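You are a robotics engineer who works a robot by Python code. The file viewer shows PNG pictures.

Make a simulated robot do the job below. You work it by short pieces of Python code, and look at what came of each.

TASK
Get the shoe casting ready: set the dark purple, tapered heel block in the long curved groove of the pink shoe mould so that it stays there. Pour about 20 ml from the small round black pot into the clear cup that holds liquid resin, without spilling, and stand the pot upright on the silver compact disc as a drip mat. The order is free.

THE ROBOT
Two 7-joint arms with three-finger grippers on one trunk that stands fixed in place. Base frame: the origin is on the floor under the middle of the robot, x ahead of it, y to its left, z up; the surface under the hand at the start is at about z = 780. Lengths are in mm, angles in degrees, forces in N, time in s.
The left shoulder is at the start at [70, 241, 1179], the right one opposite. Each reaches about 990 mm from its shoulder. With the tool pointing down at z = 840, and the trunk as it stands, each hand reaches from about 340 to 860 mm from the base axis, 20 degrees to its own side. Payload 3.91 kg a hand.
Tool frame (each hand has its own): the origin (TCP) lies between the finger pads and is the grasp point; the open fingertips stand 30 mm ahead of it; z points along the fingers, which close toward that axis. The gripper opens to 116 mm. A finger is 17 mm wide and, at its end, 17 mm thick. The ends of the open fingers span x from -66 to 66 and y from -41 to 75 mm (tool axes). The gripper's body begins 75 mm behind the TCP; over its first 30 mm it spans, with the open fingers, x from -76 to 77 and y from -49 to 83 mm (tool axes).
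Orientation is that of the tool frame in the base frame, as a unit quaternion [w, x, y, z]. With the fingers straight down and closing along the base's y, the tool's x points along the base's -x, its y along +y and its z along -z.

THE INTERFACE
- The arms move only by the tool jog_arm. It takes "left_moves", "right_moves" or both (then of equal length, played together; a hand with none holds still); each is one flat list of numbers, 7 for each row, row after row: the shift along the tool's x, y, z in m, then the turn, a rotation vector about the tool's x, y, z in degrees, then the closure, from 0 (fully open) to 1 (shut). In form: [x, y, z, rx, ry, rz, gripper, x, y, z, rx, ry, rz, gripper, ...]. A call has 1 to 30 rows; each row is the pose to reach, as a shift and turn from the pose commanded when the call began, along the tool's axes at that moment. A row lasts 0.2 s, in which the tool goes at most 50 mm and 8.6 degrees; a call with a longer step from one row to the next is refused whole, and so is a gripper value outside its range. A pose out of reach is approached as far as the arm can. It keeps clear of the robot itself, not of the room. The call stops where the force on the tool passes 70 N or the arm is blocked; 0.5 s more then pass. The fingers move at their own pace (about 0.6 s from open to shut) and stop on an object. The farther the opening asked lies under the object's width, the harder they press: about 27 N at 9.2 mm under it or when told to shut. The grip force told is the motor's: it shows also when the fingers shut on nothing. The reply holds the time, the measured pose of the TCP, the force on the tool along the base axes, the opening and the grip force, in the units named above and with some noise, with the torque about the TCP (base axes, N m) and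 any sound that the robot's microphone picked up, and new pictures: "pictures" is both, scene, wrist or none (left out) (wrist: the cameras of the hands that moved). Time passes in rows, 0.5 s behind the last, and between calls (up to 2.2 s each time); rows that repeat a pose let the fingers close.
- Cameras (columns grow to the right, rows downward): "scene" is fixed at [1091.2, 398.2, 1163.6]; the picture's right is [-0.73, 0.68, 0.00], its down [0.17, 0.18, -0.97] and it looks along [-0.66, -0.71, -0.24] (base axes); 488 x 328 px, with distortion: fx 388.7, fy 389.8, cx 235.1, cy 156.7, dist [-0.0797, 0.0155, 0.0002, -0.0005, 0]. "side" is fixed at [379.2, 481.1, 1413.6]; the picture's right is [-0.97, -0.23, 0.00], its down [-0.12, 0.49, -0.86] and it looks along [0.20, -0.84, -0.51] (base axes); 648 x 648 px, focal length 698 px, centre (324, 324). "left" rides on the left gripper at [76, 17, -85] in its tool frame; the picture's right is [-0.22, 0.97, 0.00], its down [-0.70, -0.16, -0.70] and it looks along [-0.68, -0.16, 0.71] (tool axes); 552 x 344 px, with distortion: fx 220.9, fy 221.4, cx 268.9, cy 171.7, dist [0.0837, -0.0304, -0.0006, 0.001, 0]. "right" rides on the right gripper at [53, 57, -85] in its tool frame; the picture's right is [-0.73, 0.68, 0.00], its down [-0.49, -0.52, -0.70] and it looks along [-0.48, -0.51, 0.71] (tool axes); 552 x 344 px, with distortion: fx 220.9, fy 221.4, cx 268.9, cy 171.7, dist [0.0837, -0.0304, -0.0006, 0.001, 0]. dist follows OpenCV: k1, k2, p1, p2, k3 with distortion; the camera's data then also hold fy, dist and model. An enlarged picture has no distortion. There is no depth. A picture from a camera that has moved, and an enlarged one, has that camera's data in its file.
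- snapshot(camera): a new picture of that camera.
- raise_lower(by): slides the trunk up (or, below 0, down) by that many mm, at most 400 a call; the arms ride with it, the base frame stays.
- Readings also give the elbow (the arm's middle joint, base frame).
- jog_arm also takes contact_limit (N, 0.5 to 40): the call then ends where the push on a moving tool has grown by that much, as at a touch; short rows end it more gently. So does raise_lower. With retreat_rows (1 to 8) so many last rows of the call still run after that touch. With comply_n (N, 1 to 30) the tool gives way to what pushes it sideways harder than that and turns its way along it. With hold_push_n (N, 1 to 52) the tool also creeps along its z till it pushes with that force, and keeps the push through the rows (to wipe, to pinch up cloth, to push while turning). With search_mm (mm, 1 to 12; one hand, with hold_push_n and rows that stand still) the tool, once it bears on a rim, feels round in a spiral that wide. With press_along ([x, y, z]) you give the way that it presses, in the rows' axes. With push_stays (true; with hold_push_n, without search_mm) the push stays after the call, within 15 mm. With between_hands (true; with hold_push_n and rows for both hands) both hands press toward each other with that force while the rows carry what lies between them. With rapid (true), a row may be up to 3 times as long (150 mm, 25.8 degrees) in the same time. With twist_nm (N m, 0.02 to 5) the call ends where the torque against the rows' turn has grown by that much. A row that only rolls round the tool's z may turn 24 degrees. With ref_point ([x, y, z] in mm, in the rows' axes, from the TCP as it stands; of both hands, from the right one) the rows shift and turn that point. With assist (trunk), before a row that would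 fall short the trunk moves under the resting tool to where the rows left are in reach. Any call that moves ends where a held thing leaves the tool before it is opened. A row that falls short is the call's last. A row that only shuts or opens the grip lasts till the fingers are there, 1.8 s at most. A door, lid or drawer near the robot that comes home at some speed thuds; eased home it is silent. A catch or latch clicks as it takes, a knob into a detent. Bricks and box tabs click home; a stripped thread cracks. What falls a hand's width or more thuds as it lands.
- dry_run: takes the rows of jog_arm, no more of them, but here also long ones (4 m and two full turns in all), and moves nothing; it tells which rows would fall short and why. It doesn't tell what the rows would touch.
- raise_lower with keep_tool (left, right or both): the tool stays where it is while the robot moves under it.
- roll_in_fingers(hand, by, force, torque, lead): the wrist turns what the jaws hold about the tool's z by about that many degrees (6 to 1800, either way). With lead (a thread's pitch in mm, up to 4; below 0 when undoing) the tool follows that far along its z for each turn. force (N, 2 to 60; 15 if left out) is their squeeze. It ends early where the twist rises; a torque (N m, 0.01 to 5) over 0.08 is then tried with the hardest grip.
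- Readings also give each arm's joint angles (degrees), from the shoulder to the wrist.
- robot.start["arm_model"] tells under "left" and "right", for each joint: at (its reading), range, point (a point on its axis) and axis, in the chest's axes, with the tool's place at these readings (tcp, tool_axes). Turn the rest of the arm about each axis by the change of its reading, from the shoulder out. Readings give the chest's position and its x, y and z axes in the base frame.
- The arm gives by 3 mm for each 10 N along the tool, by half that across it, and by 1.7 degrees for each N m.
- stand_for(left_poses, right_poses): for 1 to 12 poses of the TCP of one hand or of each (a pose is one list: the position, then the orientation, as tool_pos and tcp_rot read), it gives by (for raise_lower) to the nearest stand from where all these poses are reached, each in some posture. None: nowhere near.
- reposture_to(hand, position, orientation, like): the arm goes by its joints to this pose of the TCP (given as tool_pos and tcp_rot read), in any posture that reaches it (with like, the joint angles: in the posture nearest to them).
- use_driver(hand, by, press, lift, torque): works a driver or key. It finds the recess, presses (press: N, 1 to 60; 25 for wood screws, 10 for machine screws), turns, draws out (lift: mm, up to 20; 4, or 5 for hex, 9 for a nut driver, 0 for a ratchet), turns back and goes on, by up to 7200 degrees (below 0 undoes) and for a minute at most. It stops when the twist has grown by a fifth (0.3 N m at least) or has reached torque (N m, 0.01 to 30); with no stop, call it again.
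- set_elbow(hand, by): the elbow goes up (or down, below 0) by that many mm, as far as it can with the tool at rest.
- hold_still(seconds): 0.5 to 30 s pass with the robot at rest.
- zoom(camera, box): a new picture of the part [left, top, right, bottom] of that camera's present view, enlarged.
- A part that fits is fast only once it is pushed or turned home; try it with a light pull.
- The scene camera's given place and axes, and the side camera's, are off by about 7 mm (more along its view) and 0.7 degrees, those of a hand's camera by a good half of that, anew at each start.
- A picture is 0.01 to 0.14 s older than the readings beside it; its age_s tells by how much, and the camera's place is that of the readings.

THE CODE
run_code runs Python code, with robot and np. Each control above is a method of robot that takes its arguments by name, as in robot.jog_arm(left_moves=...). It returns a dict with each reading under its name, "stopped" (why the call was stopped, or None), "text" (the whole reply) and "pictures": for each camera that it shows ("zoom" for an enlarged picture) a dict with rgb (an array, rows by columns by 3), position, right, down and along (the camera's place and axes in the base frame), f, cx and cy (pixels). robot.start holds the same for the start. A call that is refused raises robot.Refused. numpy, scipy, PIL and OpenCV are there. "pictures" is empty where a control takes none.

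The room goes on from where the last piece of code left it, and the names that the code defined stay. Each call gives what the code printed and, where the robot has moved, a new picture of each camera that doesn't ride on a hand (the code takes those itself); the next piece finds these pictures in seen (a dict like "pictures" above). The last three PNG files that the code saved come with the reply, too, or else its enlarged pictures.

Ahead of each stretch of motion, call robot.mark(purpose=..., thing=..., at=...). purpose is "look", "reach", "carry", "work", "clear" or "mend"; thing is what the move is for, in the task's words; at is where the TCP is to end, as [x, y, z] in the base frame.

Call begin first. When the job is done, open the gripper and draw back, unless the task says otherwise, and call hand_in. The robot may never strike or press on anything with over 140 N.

Request:
begin()

```text
The code runs in /workdir/runs/start0.
t: 0.0
left_tool_pos: [513.4, -5.0, 1186.2]
left_tcp_rot: [0.0, -0.002, 1.0, 0.0]
left_contact_force: [-0.2, -0.1, 0.5]
left_ft_torque: [0.02, 0.0, 0.0]
left_width: 115.8
left_grasp_force: 0.0
left_joint angles: [155.6, 8.0, 44.3, 96.6, 1.1, -85.2, 72.4]
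left_elbow: [243.7, 269.3, 1506.0]
right_tool_pos: [543.2, -460.1, 1144.0]
right_tcp_rot: [0.0, 0.0, 1.0, 0.001]
right_contact_force: [-0.6, 0.4, -0.1]
right_ft_torque: [0.04, 0.04, 0.01]
right_width: 116.0
right_grasp_force: 0.0
right_joint angles: [137.7, 71.2, 59.3, 97.3, 59.5, 129.1, 157.5]
right_elbow: [178.6, -585.8, 1276.4]
trunk travel left (down, up): [-716.0, 124.0]
chest position: [4.1, -3.0, 1177.5]
chest axes: [[1.0, 0.0, -0.0034], [0.0, 1.0, 0.0019], [0.0034, -0.0019, 1.0]]
at 0 s; pictures: scene, side
```

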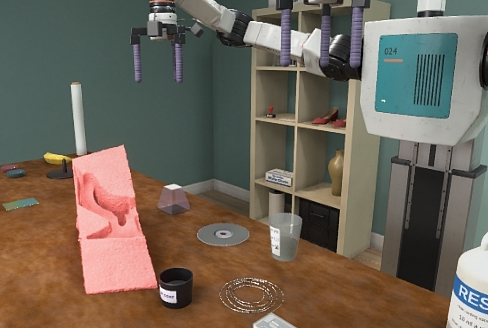

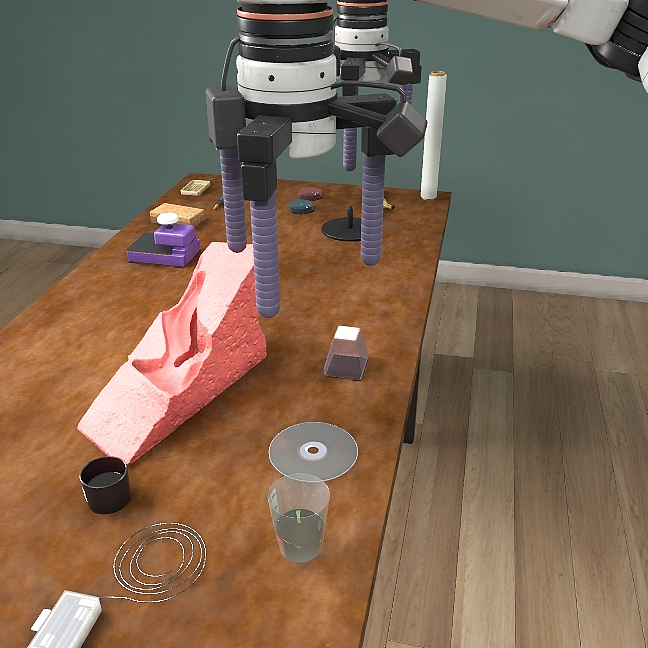

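```python
import numpy as np, cv2
from PIL import Image
print(robot.start.keys())
print(robot.start['text'])
for k,v in robot.start['pictures'].items():
    print(k, {a:b for a,b in v.items() if a!='rgb'})
print(robot.start['arm_model'])
def save(p,name):
    Image.fromarray(np.asarray(p['rgb']).astype(np.uint8)).save(name)
Z={}
def zoom(cam,box,name):
    r=robot.zoom(camera=cam,box=box)
    p=r['pictures']['zoom']; Z[name]=p; save(p,name+'.png'); print(name,{a:b for a,b in p.items() if a!='rgb'},p['rgb'].shape); return p
zoom('side',[60,230,300,470],'s_mould')
zoom('scene',[30,135,200,305],'c_mould')
zoom('side',[290,300,400,410],'s_heel')
```

```text
dict_keys(['stopped', 'text', 't', 'left_tool_pos', 'left_tcp_rot', 'left_contact_force', 'left_ft_torque', 'left_width', 'left_grasp_force', 'left_joint angles', 'left_elbow', 'right_tool_pos', 'right_tcp_rot', 'right_contact_force', 'right_ft_torque', 'right_width', 'right_grasp_force', 'right_joint angles', 'right_elbow', 'trunk travel left (down, up)', 'chest position', 'chest axes', 'pictures', 'arm_model'])
t: 0.0
left_tool_pos: [513.4, -5.0, 1186.2]
left_tcp_rot: [0.0, -0.002, 1.0, 0.0]
left_contact_force: [-0.2, -0.1, 0.5]
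left_ft_torque: [0.02, 0.0, 0.0]
left_width: 115.8
left_grasp_force: 0.0
left_joint angles: [155.6, 8.0, 44.3, 96.6, 1.1, -85.2, 72.4]
left_elbow: [243.7, 269.3, 1506.0]
right_tool_pos: [543.2, -460.1, 1144.0]
right_tcp_rot: [0.0, 0.0, 1.0, 0.001]
right_contact_force: [-0.6, 0.4, -0.1]
right_ft_torque: [0.04, 0.04, 0.01]
right_width: 116.0
right_grasp_force: 0.0
right_joint angles: [137.7, 71.2, 59.3, 97.3, 59.5, 129.1, 157.5]
right_elbow: [178.6, -585.8, 1276.4]
trunk travel left (down, up): [-716.0, 124.0]
chest position: [4.1, -3.0, 1177.5]
chest axes: [[1.0, 0.0, -0.0034], [0.0, 1.0, 0.0019], [0.0034, -0.0019, 1.0]]
scene {'position': array([1091.2,  398.2, 1163.6]), 'right': array([-0.7345,  0.6786,  0.    ]), 'down': array([ 0.1653,  0.1789, -0.9699]), 'along': array([-0.6581, -0.7124, -0.2436]), 'f': 388.7, 'cx': 235.1, 'cy': 156.7, 'fy': 389.8, 'dist': array([-0.0797,  0.0155,  0.0002, -0.0005,  0.    ]), 'model': 'radial', 'age_s': 0.042}
right {'position': array([ 489.1, -403.9, 1229.5]), 'right': array([ 7.327e-01,  6.805e-01, -4.000e-04]), 'down': array([ 0.4876, -0.5245,  0.6979]), 'along': array([ 0.4747, -0.5116, -0.7162]), 'f': 220.9, 'cx': 268.9, 'cy': 171.7, 'fy': 221.4, 'dist': array([ 0.0837, -0.0304, -0.0006,  0.001 ,  0.    ]), 'model': 'radial', 'age_s': 0.027}
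left {'position': array([ 439.7,   12.7, 1271.6]), 'right': array([0.2224, 0.9749, 0.001 ]), 'down': array([ 0.696 , -0.1595,  0.7001]), 'along': array([ 0.6827, -0.155 , -0.714 ]), 'f': 220.9, 'cx': 268.9, 'cy': 171.7, 'fy': 221.4, 'dist': array([ 0.0837, -0.0304, -0.0006,  0.001 ,  0.    ]), 'model': 'radial', 'age_s': 0.031}
side {'position': array([ 379.2,  481.1, 1413.6]), 'right': array([-0.9737, -0.2279,  0.    ]), 'down': array([-0.1155,  0.4936, -0.862 ]), 'along': array([ 0.1965, -0.8393, -0.507 ]), 'f': 697.7, 'cx': 324.0, 'cy': 324.0, 'age_s': 0.038}
{'left': {'at': [155.61, 8.03, 44.28, 96.61, 1.11, -85.23, 72.44], 'range': [[-66.0, 170.0], [-23.0, 147.0], [-147.0, 147.0], [2.0, 144.0], [-164.0, 164.0], [-164.0, 164.0], [-172.0, 172.0]], 'point': [[66.0, 167.3, 0.3], [66.0, 243.2, 0.1], [111.0, 258.9, 100.4], [238.7, 273.0, 327.7], [334.5, 187.3, 318.0], [504.6, 0.8, 237.0], [505.0, 0.6, 182.0]], 'axis': [[0.0, -1.0, 0.0019], [-0.9122, 0.0008, 0.4098], [-0.4058, -0.1414, -0.903], [0.5959, 0.7082, -0.3787], [-0.6417, 0.7034, 0.3056], [-0.8288, -0.2603, 0.4954], [-0.0069, 0.0035, 1.0]], 'slides': [False, False, False, False, False, False, False], 'tcp': [506.2, 0.0, 12.0], 'tool_axes': [[-1.0, -0.0009, -0.0069], [-0.0009, 1.0, -0.0035], [0.0069, -0.0035, -1.0]]}, 'right': {'at': [137.65, 71.21, 59.29, 97.31, 59.47, 129.14, 157.46], 'range': [[-66.0, 170.0], [-23.0, 147.0], [-147.0, 147.0], [2.0, 144.0], [-164.0, 164.0], [-164.0, 164.0], [-172.0, 172.0]], 'point': [[66.0, -162.9, 0.9], [66.0, -238.8, 1.0], [90.0, -343.9, 27.8], [176.1, -580.0, 98.5], [297.9, -560.0, 135.7], [533.8, -455.2, 196.0], [534.1, -455.3, 141.0]], 'axis': [[0.0, -1.0, 0.0019], [0.7414, -0.0013, -0.6711], [0.2161, -0.9463, 0.2405], [-0.3129, 0.1662, 0.9351], [0.8899, 0.3955, 0.2274], [0.335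, 0.7984, -0.5003], [0.006, -0.0026, -1.0]], 'slides': [False, False, False, False, False, False, False], 'tcp': [535.1, -455.8, -29.0], 'tool_axes': [[-1.0, 0.0001, -0.006], [0.0001, 1.0, -0.0027], [0.006, -0.0026, -1.0]]}}
s_mould {'position': array([ 379.2,  481.1, 1413.6]), 'right': array([-0.9737, -0.2279,  0.    ]), 'down': array([-0.1155,  0.4936, -0.862 ]), 'along': array([ 0.1965, -0.8393, -0.507 ]), 'f': 1883.8, 'cx': 712.8, 'cy': 253.8, 'age_s': 0.038} (648, 648, 3)
c_mould {'position': array([1091.2,  398.2, 1163.6]), 'right': array([-0.7345,  0.6786,  0.    ]), 'down': array([ 0.1653,  0.1789, -0.9699]), 'along': array([-0.6581, -0.7124, -0.2436]), 'f': 727.9, 'cx': 475.1, 'cy': 41.3, 'age_s': 0.042} (327, 488, 3)
s_heel {'position': array([ 379.2,  481.1, 1413.6]), 'right': array([-0.9737, -0.2279,  0.    ]), 'down': array([-0.1155,  0.4936, -0.862 ]), 'along': array([ 0.1965, -0.8393, -0.507 ]), 'f': 4110.1, 'cx': 200.3, 'cy': 141.4, 'age_s': 0.038} (648, 648, 3)
at 0 s; pictures: s_mould.png, c_mould.png, s_heel.png
```

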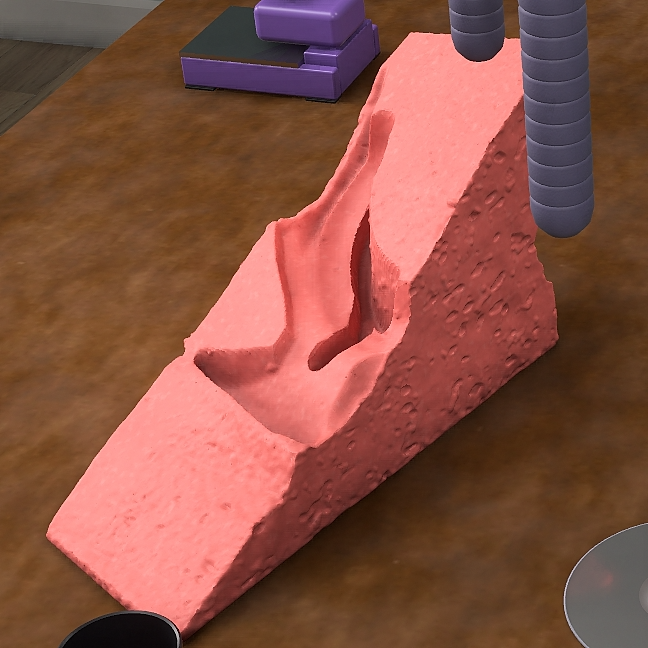

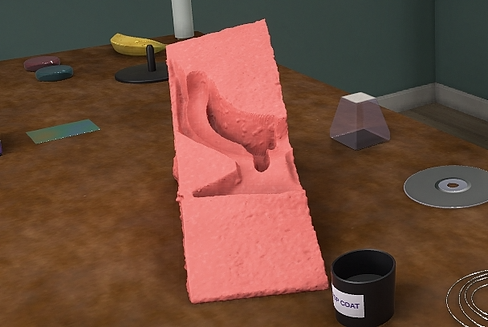

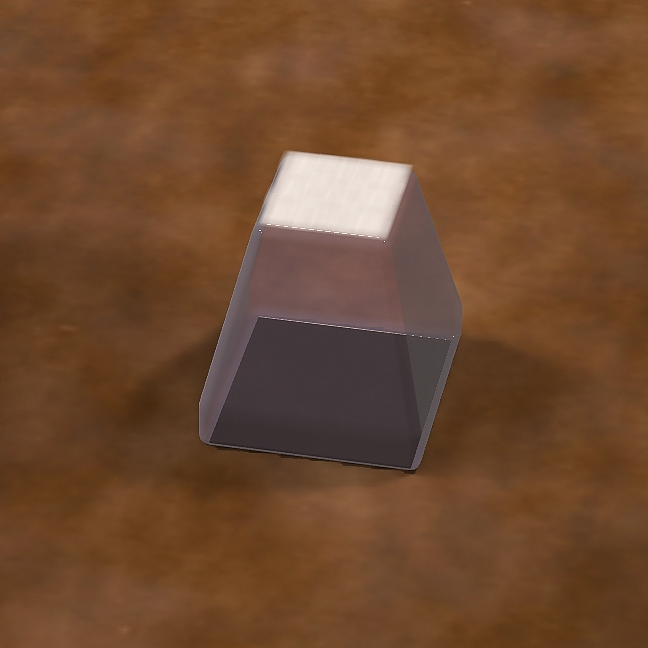

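```python
P0=robot.start['pictures']
for k in ['left','right']:
    im=Image.fromarray(P0[k]['rgb']); im=im.resize((im.width*2,im.height*2),Image.LANCZOS); im.save(k+'0.png')
zoom('side',[240,400,380,580],'s_cup')
```

```text
s_cup {'position': array([ 379.2,  481.1, 1413.6]), 'right': array([-0.9737, -0.2279,  0.    ]), 'down': array([-0.1155,  0.4936, -0.862 ]), 'along': array([ 0.1965, -0.8393, -0.507 ]), 'f': 2511.7, 'cx': 374.4, 'cy': -273.6, 'age_s': 0.038} (648, 648, 3)
at 0 s; pictures: left0.png, right0.png, s_cup.png
```

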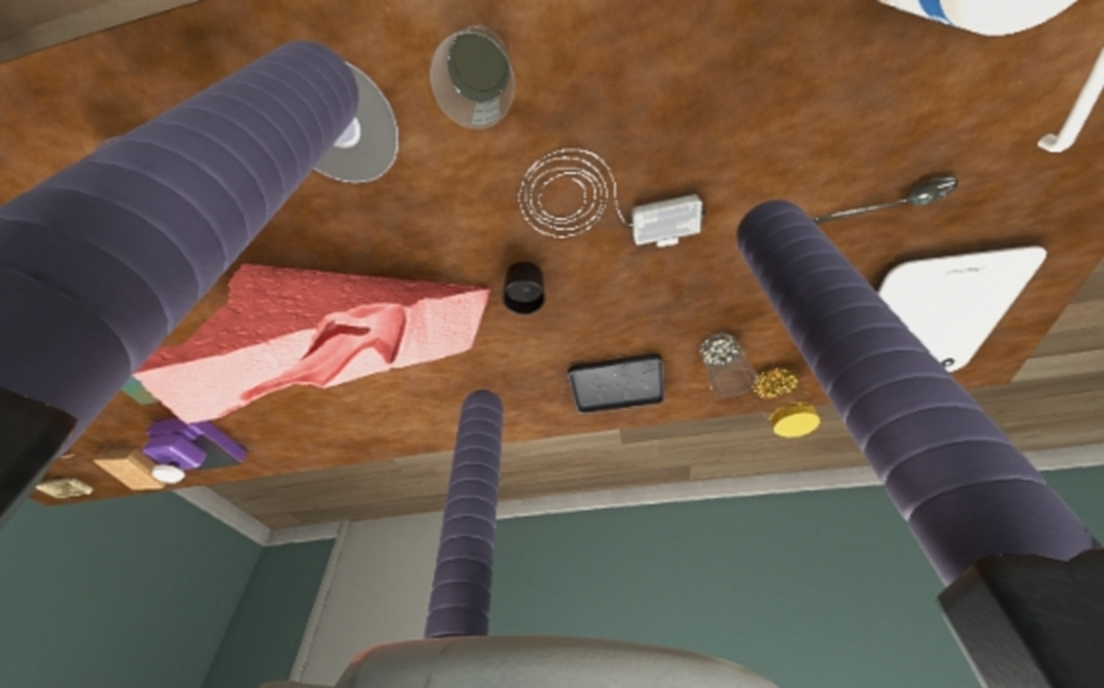

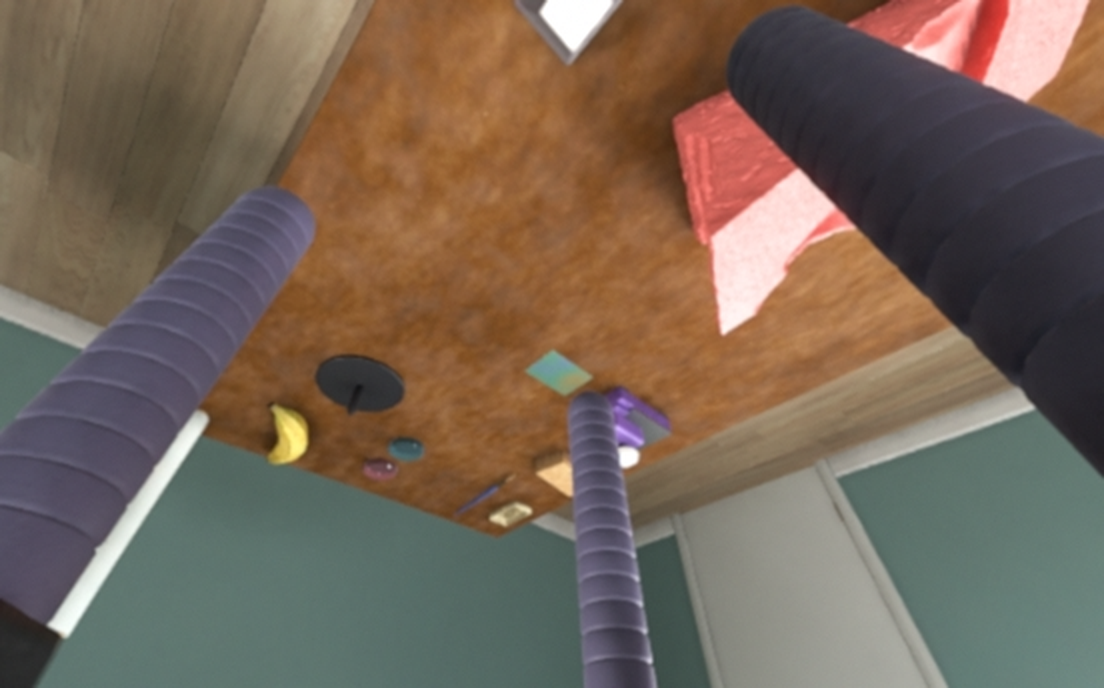

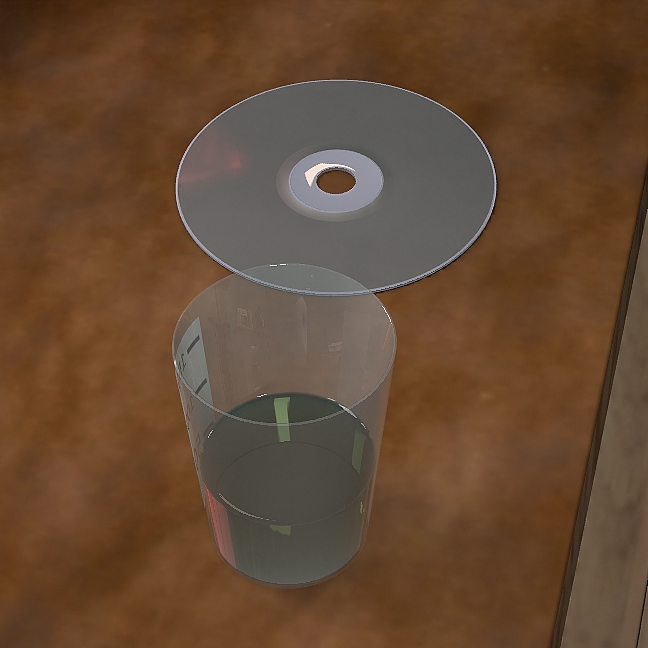

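```python
zoom('side',[55,435,165,545],'s_pot')
zoom('scene',[140,258,220,316],'c_pot')
zoom('scene',[245,205,330,268],'c_cup')
```

```text
s_pot {'position': array([ 379.2,  481.1, 1413.6]), 'right': array([-0.9737, -0.2279,  0.    ]), 'down': array([-0.1155,  0.4936, -0.862 ]), 'along': array([ 0.1965, -0.8393, -0.507 ]), 'f': 4110.1, 'cx': 1584.7, 'cy': -653.9, 'age_s': 0.038} (648, 648, 3)
c_pot {'position': array([1091.2,  398.2, 1163.6]), 'right': array([-0.7345,  0.6786,  0.    ]), 'down': array([ 0.1653,  0.1789, -0.9699]), 'along': array([-0.6581, -0.7124, -0.2436]), 'f': 2120.2, 'cx': 549.1, 'cy': -554.3, 'age_s': 0.042} (327, 488, 3)
c_cup {'position': array([1091.2,  398.2, 1163.6]), 'right': array([-0.7345,  0.6786,  0.    ]), 'down': array([ 0.1653,  0.1789, -0.9699]), 'along': array([-0.6581, -0.7124, -0.2436]), 'f': 1988.0, 'cx': -27.0, 'cy': -246.7, 'age_s': 0.042} (327, 488, 3)
at 0 s; pictures: s_pot.png, c_pot.png, c_cup.png
```

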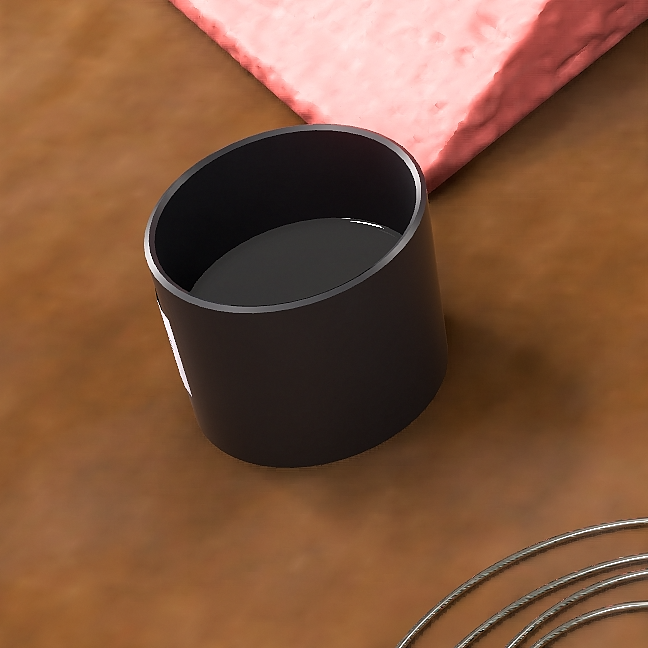

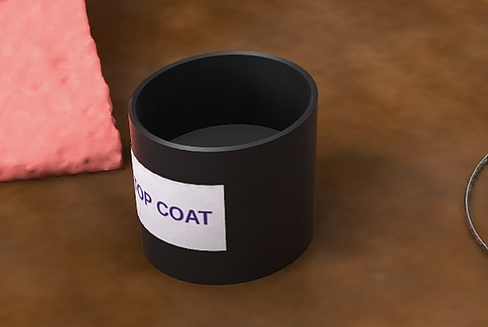

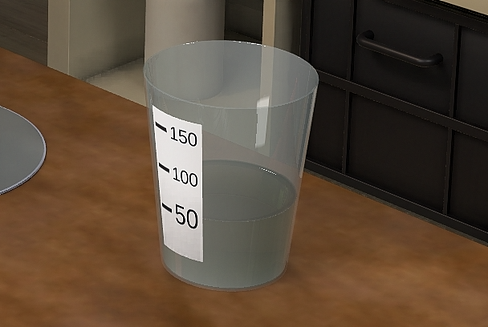

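```python
from scipy.spatial.transform import Rotation as Rot
from scipy.optimize import least_squares
np.set_printoptions(precision=2,suppress=True)
def camR(p):
    M=np.array([p['right'],p['down'],p['along']],float)
    U,_,Vt=np.linalg.svd(M); return U@Vt
def K(p): return np.array([[p['f'],0,p['cx']],[0,p.get('fy',p['f']),p['cy']],[0,0,1.]])
def ray(p,uv):
    uv=np.array(uv,float)
    if 'dist' in p and p['dist'] is not None:
        xy=cv2.undistortPoints(uv.reshape(1,1,2),K(p),np.array(p['dist'])).ravel()
    else: xy=np.array([(uv[0]-p['cx'])/p['f'],(uv[1]-p['cy'])/p.get('fy',p['f'])])
    d=camR(p).T@np.array([xy[0],xy[1],1]); return np.array(p['position'],float),d/np.linalg.norm(d)
def proj(p,X):
    X=np.atleast_2d(np.array(X,float)); c=(X-p['position'])@camR(p).T
    d=np.array(p['dist']) if p.get('dist') is not None else np.zeros(5)
    return cv2.projectPoints(c,np.zeros(3),np.zeros(3),K(p),d)[0].reshape(-1,2)
def onz(p,uv,z):
    o,d=ray(p,uv); return o+d*(z-o[2])/d[2]
def tri(*obs):
    A=np.zeros((3,3));b=np.zeros(3);rs=[]
    for p,uv in obs:
        o,d=ray(p,uv);M=np.eye(3)-np.outer(d,d);A+=M;b+=M@o;rs.append((M,o))
    X=np.linalg.solve(A,b); return X,[round(float(np.linalg.norm(M@(X-o))),1) for M,o in rs]
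print('disc',tri((Z['s_cup'],(336,180)),(Z['c_mould'],(453,184))))
print('pot rim',tri((Z['s_pot'],(286,217)),(Z['c_pot'],(223,101)),(P0['left'],(262,146))))
print('cup rim',tri((Z['s_cup'],(284,343)),(Z['c_cup'],(231,75)),(P0['left'],(236,39))))
print('heel top',tri((Z['s_heel'],(336,195)),(Z['c_mould'],(359,97))))
print('mould corner',tri((Z['s_mould'],(47,535)),(Z['c_mould'],(190,302))))
zoom('side',[120,260,230,370],'s_g1')
zoom('side',[120,300,228,408],'s_g2')
zoom('scene',[60,165,165,245],'c_g1')
```

```text
disc (array([ 558.45, -221.87,  783.61]), [4.7, 4.7])
pot rim (array([781.69, -81.38, 823.43]), [6.6, 1.9, 5.3])
cup rim (array([532.36, -62.42, 857.93]), [5.0, 3.6, 2.6])
heel top (array([ 554.33, -427.4 ,  845.55]), [6.8, 6.8])
mould corner (array([ 892.31, -189.56,  787.23]), [3.1, 3.1])
s_g1 {'position': array([ 379.2,  481.1, 1413.6]), 'right': array([-0.97, -0.23,  0.  ]), 'down': array([-0.12,  0.49, -0.86]), 'along': array([ 0.2 , -0.84, -0.51]), 'f': 4110.1, 'cx': 1201.7, 'cy': 377.0, 'age_s': 0.038} (648, 648, 3)
s_g2 {'position': array([ 379.2,  481.1, 1413.6]), 'right': array([-0.97, -0.23,  0.  ]), 'down': array([-0.12,  0.49, -0.86]), 'along': array([ 0.2 , -0.84, -0.51]), 'f': 4186.2, 'cx': 1224.0, 'cy': 144.0, 'age_s': 0.038} (648, 648, 3)
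c_g1 {'position': array([1091.2,  398.2, 1163.6]), 'right': array([-0.73,  0.68,  0.  ]), 'down': array([ 0.17,  0.18, -0.97]), 'along': array([-0.66, -0.71, -0.24]), 'f': 1561.4, 'cx': 743.5, 'cy': -33.2, 'age_s': 0.042} (327, 488, 3)
at 0 s; pictures: s_g1.png, s_g2.png, c_g1.png
```

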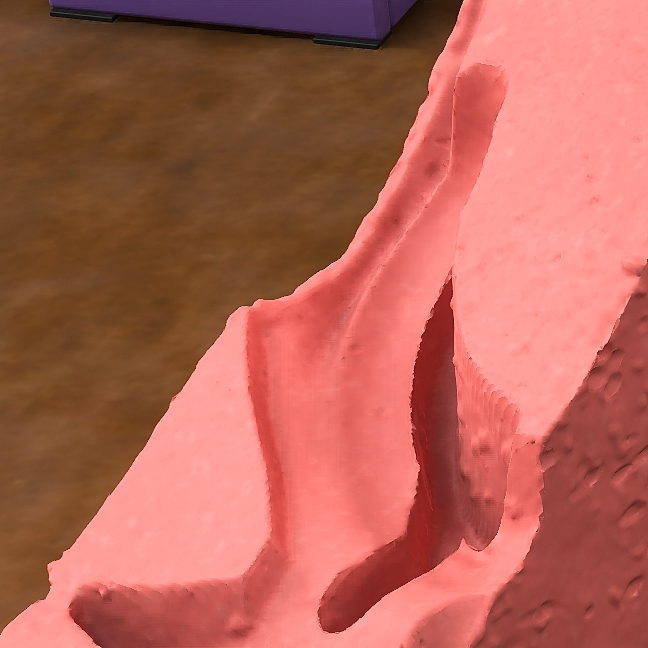

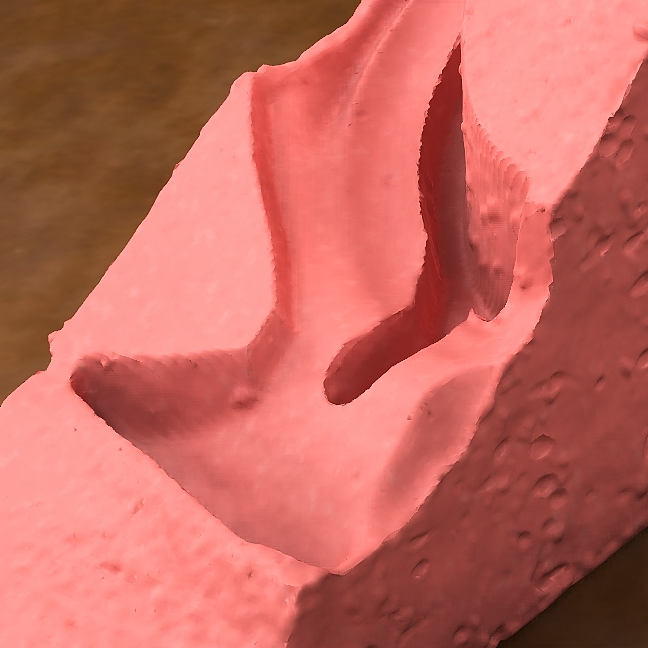

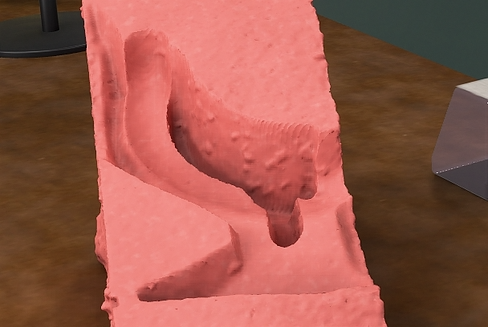

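```python
def mosaic(cam,box,s=6):
    p0=P0[cam]; H,W=p0['rgb'].shape[:2]
    tw,th=W/s,H/s
    l,t,r,b=box
    nx=max(1,int(np.ceil((r-l-tw)/(tw*0.85)))+1); ny=max(1,int(np.ceil((b-t-th)/(th*0.85)))+1)
    tiles=[]
    for y in np.linspace(t,max(t,b-th),ny):
        for x in np.linspace(l,max(l,r-tw),nx):
            bx=[int(x),int(y),min(W,int(x+tw)),min(H,int(y+th))]
            tiles.append(robot.zoom(camera=cam,box=bx)['pictures']['zoom'])
    f=p0['f']*s
    ex=np.array([[(-q['cx'])/q['f']*f,(-q['cy'])/q['f']*f,(q['rgb'].shape[1]-q['cx'])/q['f']*f,(q['rgb'].shape[0]-q['cy'])/q['f']*f] for q in tiles])
    x0,y0=np.floor(ex[:,:2].min(0)); x1,y1=np.ceil(ex[:,2:].max(0))
    Wm,Hm=int(x1-x0),int(y1-y0)
    acc=np.zeros((Hm,Wm,3));ws=np.zeros((Hm,Wm))
    for q in tiles:
        k=f/q['f']; h,w=q['rgb'].shape[:2]
        M=np.array([[k,0,(0.5-q['cx'])*k-x0-0.5],[0,k,(0.5-q['cy'])*k-y0-0.5]])
        wt=np.minimum.outer(np.minimum(np.arange(h),np.arange(h)[::-1]),np.minimum(np.arange(w),np.arange(w)[::-1])).astype(np.float32)
        wt=cv2.warpAffine(wt,M,(Wm,Hm)); acc+=cv2.warpAffine(q['rgb'].astype(np.float32),M,(Wm,Hm),flags=cv2.INTER_CUBIC,borderMode=cv2.BORDER_REPLICATE)*wt[...,None]; ws+=wt
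    out={k:tiles[0][k] for k in ['position','right','down','along']}
    out.update(rgb=np.clip(acc/np.maximum(ws,1e-6)[...,None],0,255).astype(np.uint8),f=f,cx=-x0,cy=-y0,cam=cam)
    return out
from PIL import ImageDraw
def view(p,name,box=None,sc=1,grid=100,pts=None,lines=None,enh=None):
    a=p['rgb']
    if box is None: box=[0,0,a.shape[1],a.shape[0]]
    a=a[box[1]:box[3],box[0]:box[2]]
    if enh is not None: a=enh(a)
    im=Image.fromarray(a); im=im.resize((int(im.width*sc),int(im.height*sc)),Image.LANCZOS); d=ImageDraw.Draw(im)
    if grid:
        for x in range(-(-box[0]//grid)*grid,box[2],grid):
            d.text(((x-box[0])*sc+2,0),str(x),fill=(255,255,0))
            for y in range(-(-box[1]//grid)*grid,box[3],grid):
                u,v=(x-box[0])*sc,(y-box[1])*sc; d.line([u-3,v,u+3,v],fill=(0,255,255)); d.line([u,v-3,u,v+3],fill=(0,255,255))
        for y in range(-(-box[1]//grid)*grid,box[3],grid): d.text((0,(y-box[1])*sc+2),str(y),fill=(255,255,0))
    if pts is not None:
        for i,q in (pts.items() if isinstance(pts,dict) else enumerate(pts)):
            u,v=(q[0]-box[0])*sc,(q[1]-box[1])*sc; d.ellipse([u-2,v-2,u+2,v+2],outline=(0,255,0)); d.text((u+4,v-4),str(i),fill=(0,0,255))
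    if lines is not None:
        for L in lines: d.line([((q[0]-box[0])*sc,(q[1]-box[1])*sc) for q in L],fill=(0,255,0))
    im.save(name+'.png')
import time; t0=time.time()
M={}
M['left']=mosaic('left',[55,5,360,220])
M['side']=mosaic('side',[20,60,460,648],s=4)
M['scene']=mosaic('scene',[0,20,380,328],s=6)
print(time.time()-t0,{k:v['rgb'].shape for k,v in M.items()})
view(M['left'],'m_left',sc=0.7);view(M['side'],'m_side',sc=0.5,grid=200);view(M['scene'],'m_scene',sc=0.5,grid=200)
```

```text
69.46509075164795 {'left': (1260, 1784, 3), 'side': (2352, 1760, 3), 'scene': (1923, 2374, 3)}
at 0 s; pictures: m_left.png, m_side.png, m_scene.png
```

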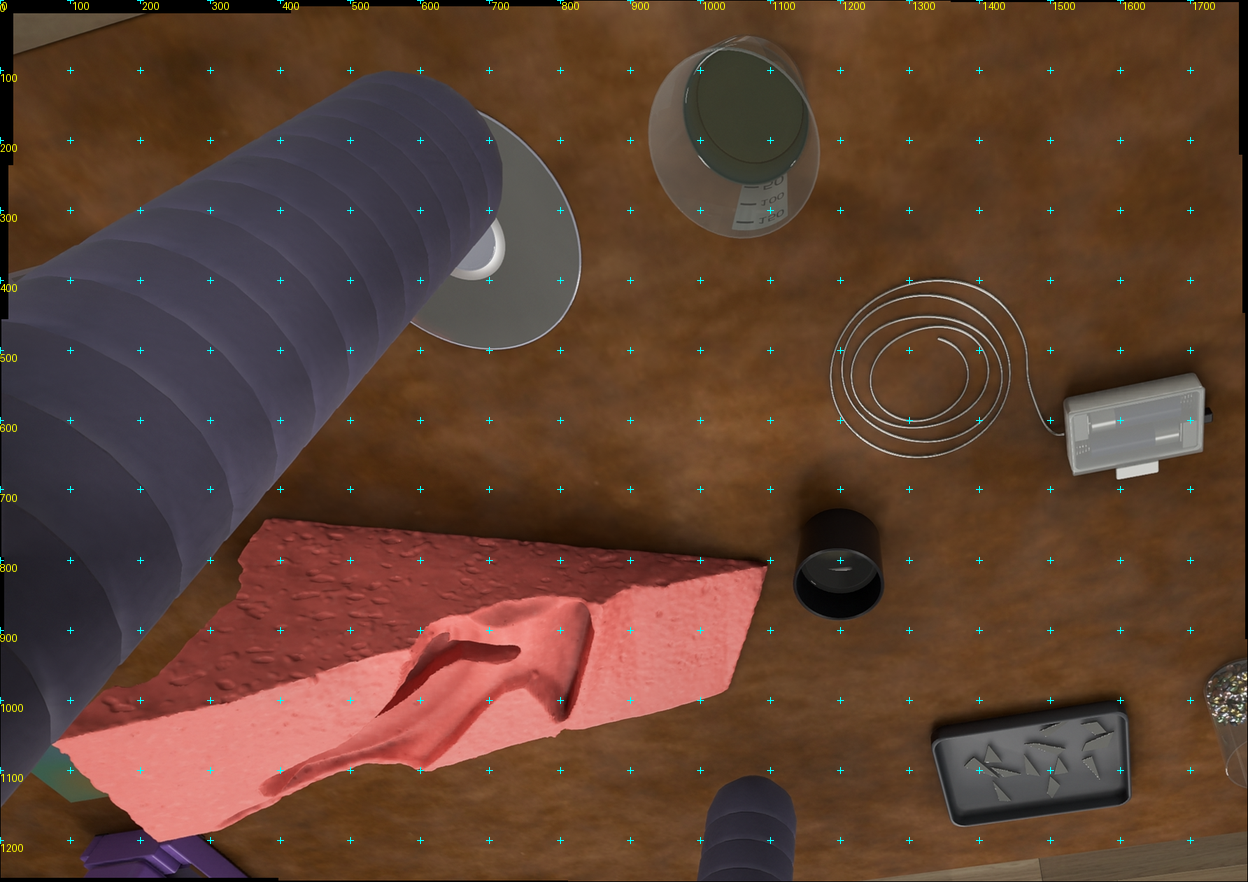

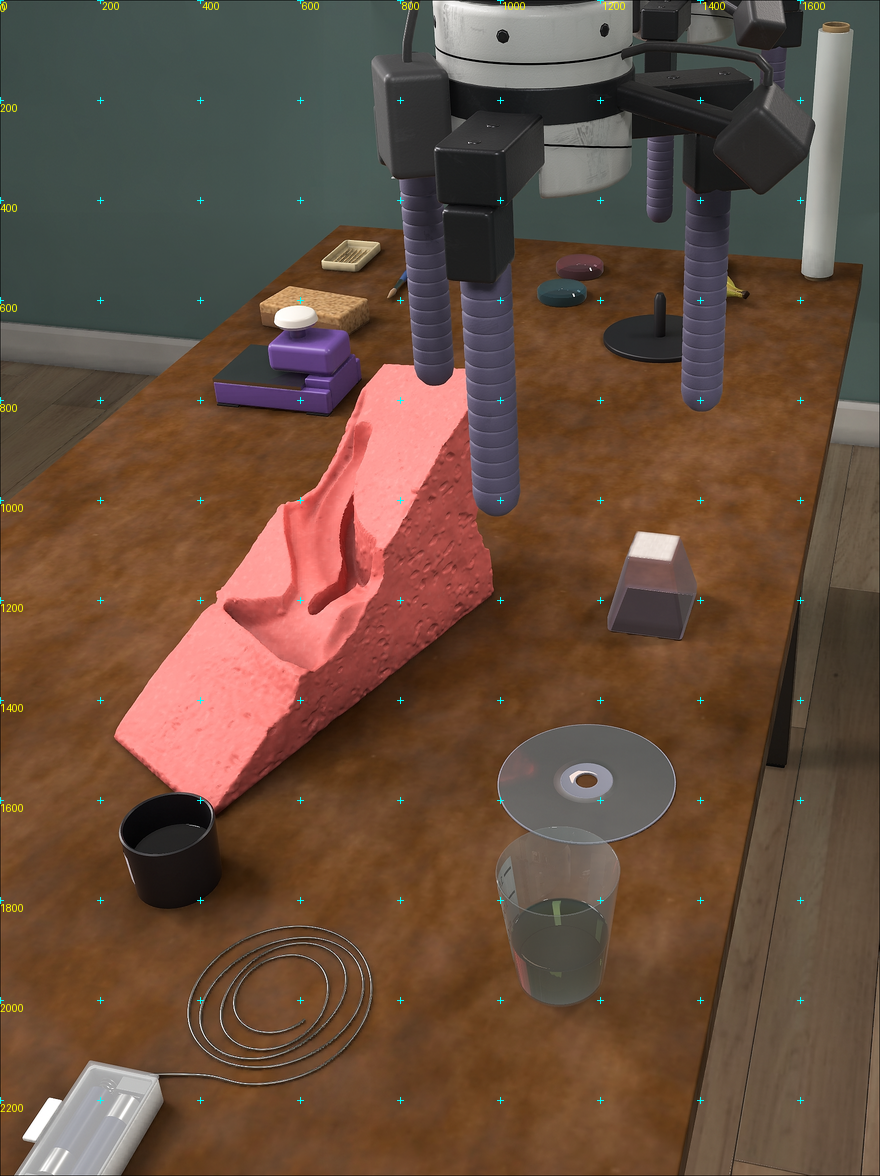

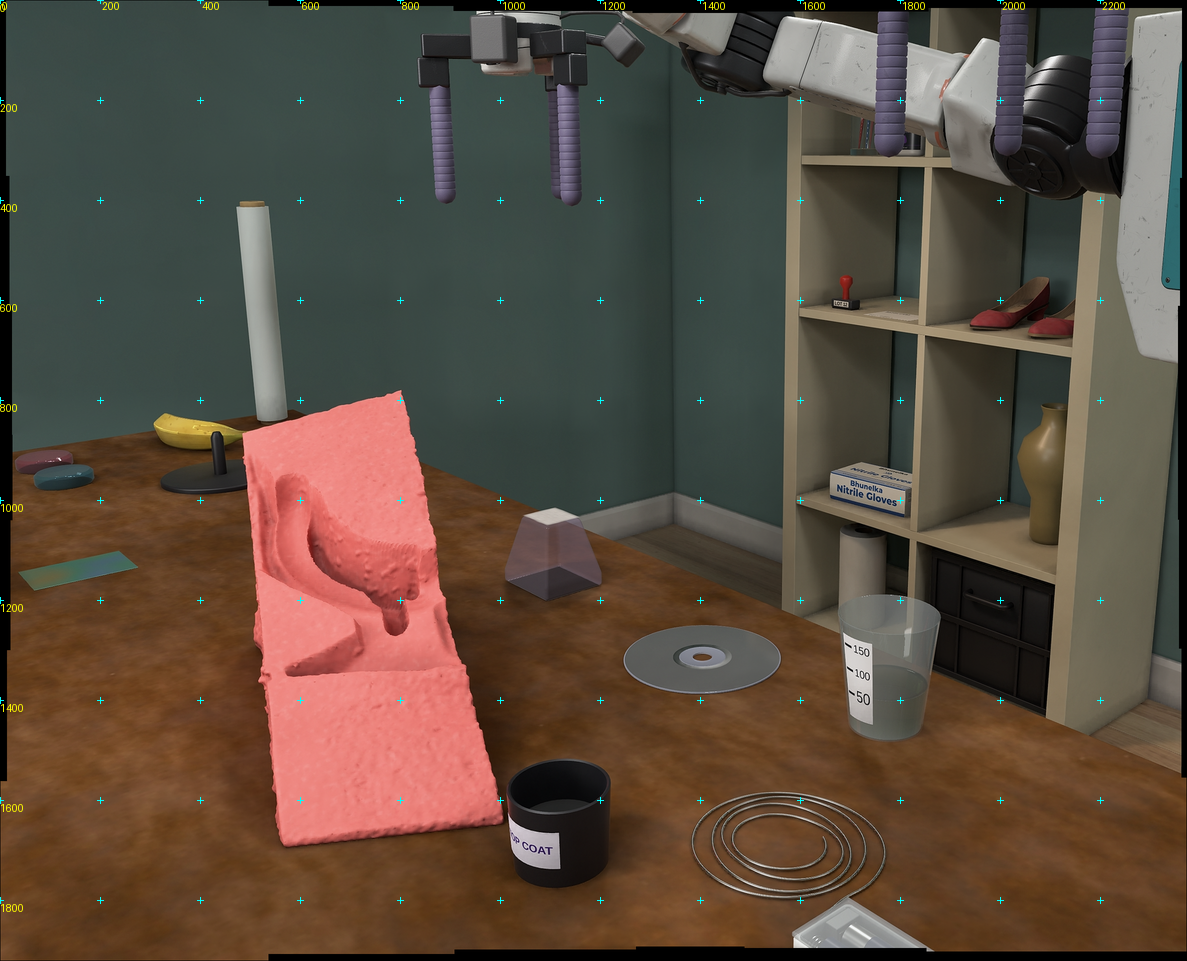

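```python
M['right']=mosaic('right',[90,0,552,270],s=3)
view(M['right'],'m_right',sc=0.9)
def q2R(q): return Rot.from_quat([q[1],q[2],q[3],q[0]]).as_matrix()
def R2q(R):
    q=Rot.from_matrix(R).as_quat(); return [q[3],q[0],q[1],q[2]]
S=robot.start
def tips(r,h,zz=21.5):
    Rr=r[h+'_width']/2+8.5
    loc=np.array([[Rr*np.cos(a),Rr*np.sin(a),zz] for a in np.radians([90,210,330])])
    return np.array(r[h+'_tool_pos'])+loc@q2R(r[h+'_tcp_rot']).T
T=np.vstack([tips(S,'left'),tips(S,'right')])
for c in M: print(c,proj(M[c],T))
view(M['side'],'t_side',box=[700,300,1600,1100],pts=proj(M['side'],T))
view(M['scene'],'t_scene',box=[800,200,2300,500],pts=proj(M['scene'],T))
```

```text
left [[ 1951.02   619.93]
 [ 1086.26  1158.93]
 [  597.44   202.46]
 [ -820.02  1150.7 ]
 [ -815.68  1368.24]
 [-1720.42  1021.41]]
side [[1023.87 1011.23]
 [ 897.23  758.84]
 [1426.8   810.53]
 [1337.15  445.55]
 [1233.51  348.99]
 [1551.24  370.42]]
scene [[2213.34  262.98]
 [1783.58  263.2 ]
 [2020.82  263.62]
 [1139.77  372.66]
 [ 886.27  369.54]
 [1118.16  362.11]]
right [[ -707.21  1520.68]
 [-1488.14  1782.61]
 [ -430.14  1573.21]
 [  841.47   133.33]
 [  601.48   600.61]
 [  174.33   337.97]]
at 0 s; pictures: m_right.png, t_side.png, t_scene.png
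```

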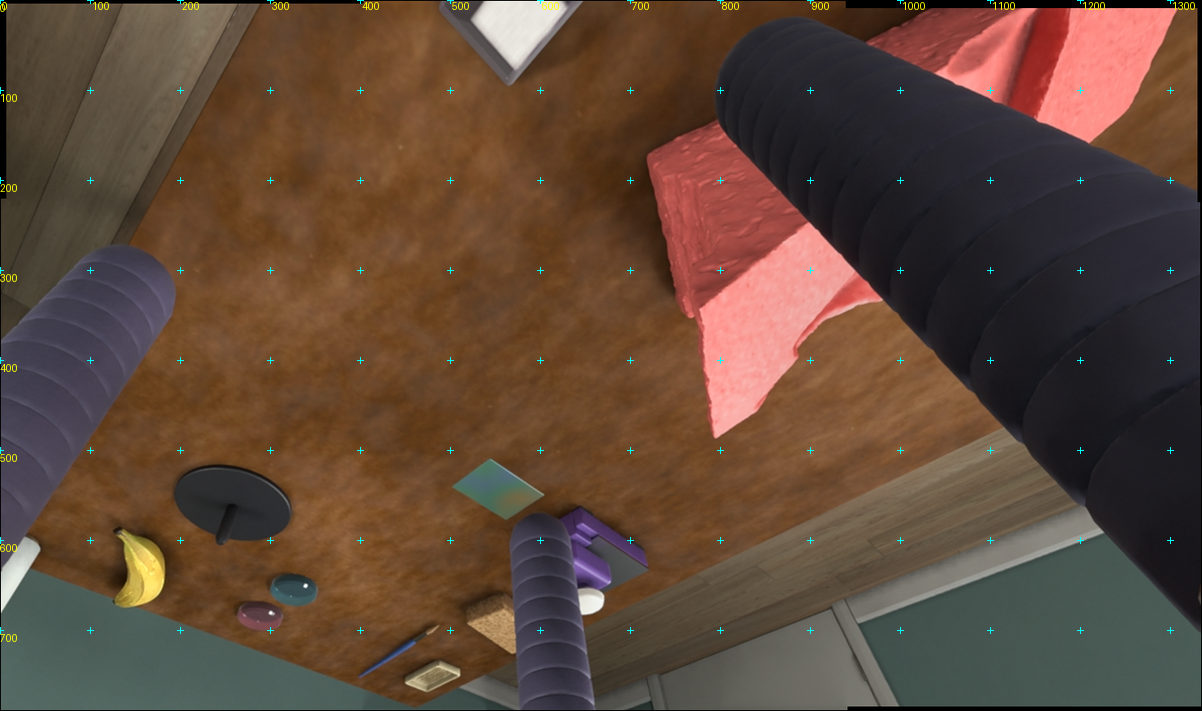

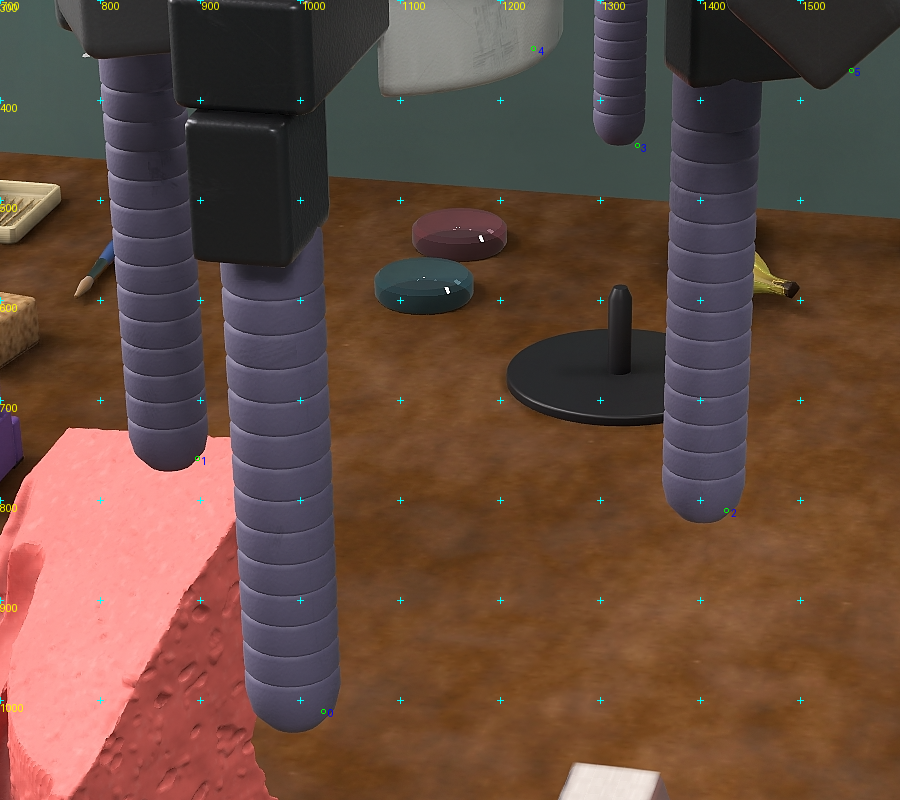

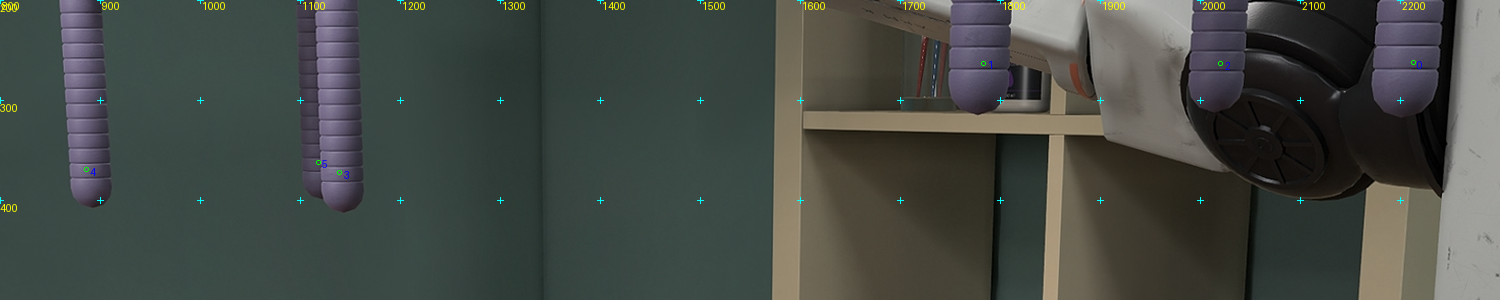

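```python
def ortho(p,z=780,x=(400,1100),y=(-1000,200),res=1.0):
    xs=np.arange(x[0],x[1],res);ys=np.arange(y[0],y[1],res)
    X,Y=np.meshgrid(xs,ys,indexing='ij')
    c=(np.stack([X,Y,np.full_like(X,z)],-1)-p['position'])@camR(p).T
    u=c[...,0]/c[...,2]*p['f']+p['cx']-0.5; v=c[...,1]/c[...,2]*p['f']+p['cy']-0.5
    u[c[...,2]<=0]=-10
    return cv2.remap(cv2.GaussianBlur(p['rgb'],(0,0),0.8),u.astype(np.float32),v.astype(np.float32),cv2.INTER_LINEAR)
def wood(a):
    h=cv2.cvtColor(a,cv2.COLOR_RGB2HSV); return (h[...,0]>=8)&(h[...,0]<=19)&(h[...,1]>110)&(h[...,2]>30)
def bp(a):
    g=np.log(a[...,0].astype(np.float32)+5); m=cv2.erode(wood(a).astype(np.uint8),np.ones((5,5))).astype(np.float32)
    f=lambda s:cv2.GaussianBlur(g*m,(0,0),s)/np.maximum(cv2.GaussianBlur(m,(0,0),s),1e-3)
    return (f(1.2)-f(7))*m,m
def tmatch(pa,pb,z=780,x=(400,1100),y=(-1000,200),w=28,s=30,thr=0.7,step=40):
    A,mA=bp(ortho(pa,z,x,y));B,mB=bp(ortho(pb,z,x,y));out=[]
    for i in range(w+s,A.shape[0]-w-s,step):
        for j in range(w+s,A.shape[1]-w-s,step):
            if mA[i-w:i+w+1,j-w:j+w+1].mean()<0.9 or mB[i-w:i+w+1,j-w:j+w+1].mean()<0.8: continue
            c=cv2.matchTemplate(B[i-w-s:i+w+s+1,j-w-s:j+w+s+1],A[i-w:i+w+1,j-w:j+w+1],cv2.TM_CCOEFF_NORMED)
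            a,b=np.unravel_index(c.argmax(),c.shape)
            if c[a,b]<thr or min(a,b)==0 or max(a,b)==2*s: continue
            da=0.5*(c[a-1,b]-c[a+1,b])/(c[a-1,b]-2*c[a,b]+c[a+1,b]);db=0.5*(c[a,b-1]-c[a,b+1])/(c[a,b-1]-2*c[a,b]+c[a,b+1])
            out.append((proj(pa,[x[0]+i,y[0]+j,z])[0],proj(pb,[x[0]+i+a-s+da,y[0]+j+b-s+db,z])[0],(x[0]+i,y[0]+j,a-s+da,b-s+db,c[a,b])))
    return out
TM={}
for a,b in [('side','left'),('side','right'),('side','scene'),('left','scene'),('right','scene')]:
    TM[a,b]=tmatch(M[a],M[b]); print(a,b,len(TM[a,b])); 
    if len(TM[a,b]): print(np.array([t[2] for t in TM[a,b]])[::max(1,len(TM[a,b])//6)])
view(M['left'],'v1',box=[40,700,1140,1240],sc=1.2)
view(M['side'],'v2',box=[200,700,1050,1650],sc=1.2)
view(M['scene'],'v3',box=[450,750,1250,1720],sc=1.2)
```

```text
side left 53
[[ 538.     18.     -0.94    1.95    0.88]
 [ 658.   -262.     -5.31    5.63    0.97]
 [ 698.   -182.     -4.91    3.51    0.97]
 [ 778.     18.     -2.46   -0.75    0.95]
 [ 978.   -662.    -13.06    9.16    0.9 ]
 [ 978.   -342.     -8.32    2.52    0.98]
 [1018.   -462.    -10.2     4.      0.98]]
side right 74
[[ 498.   -742.    -14.19   22.6     0.96]
 [ 538.   -702.    -14.25   21.35    0.98]
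 [ 618.   -662.    -14.28   20.24    0.98]
 [ 658.   -542.    -13.62   18.02    0.98]
 [ 698.   -542.    -13.63   17.8     0.96]
 [ 978.   -622.    -15.16   17.17    0.98]
 [1018.   -422.    -12.7    14.39    0.98]]
side scene 36
[[ 498.   -382.      2.37   24.66    0.9 ]
 [ 538.     18.      2.43    7.22    0.96]
 [ 618.   -342.     -2.03   20.16    0.92]
 [ 658.   -302.     -3.07   17.74    0.96]
 [ 698.   -262.     -4.67   14.71    0.91]
 [ 938.   -302.    -12.15   12.25    0.91]]
left scene 30
[[ 578.     18.      2.67    5.39    0.97]
 [ 618.    -62.      1.9     6.67    0.95]
 [ 658.   -262.      2.05   10.27    0.96]
 [ 658.     98.      0.32    3.58    0.87]
 [ 778.    -22.     -1.94    5.34    0.88]
 [ 938.   -182.     -4.92    7.42    0.96]]
right scene 46
[[ 498.   -702.     14.89   20.58    0.81]
 [ 618.   -462.      9.62    9.06    0.85]
 [ 738.   -822.      5.39   19.92    0.96]
 [ 778.   -822.      4.     18.87    0.96]
 [ 818.   -942.      2.45   22.41    0.94]
 [ 818.   -542.      2.53    7.97    0.95]
 [ 898.   -662.      0.04   10.7     0.93]]
at 0 s; pictures: v1.png, v2.png, v3.png
```

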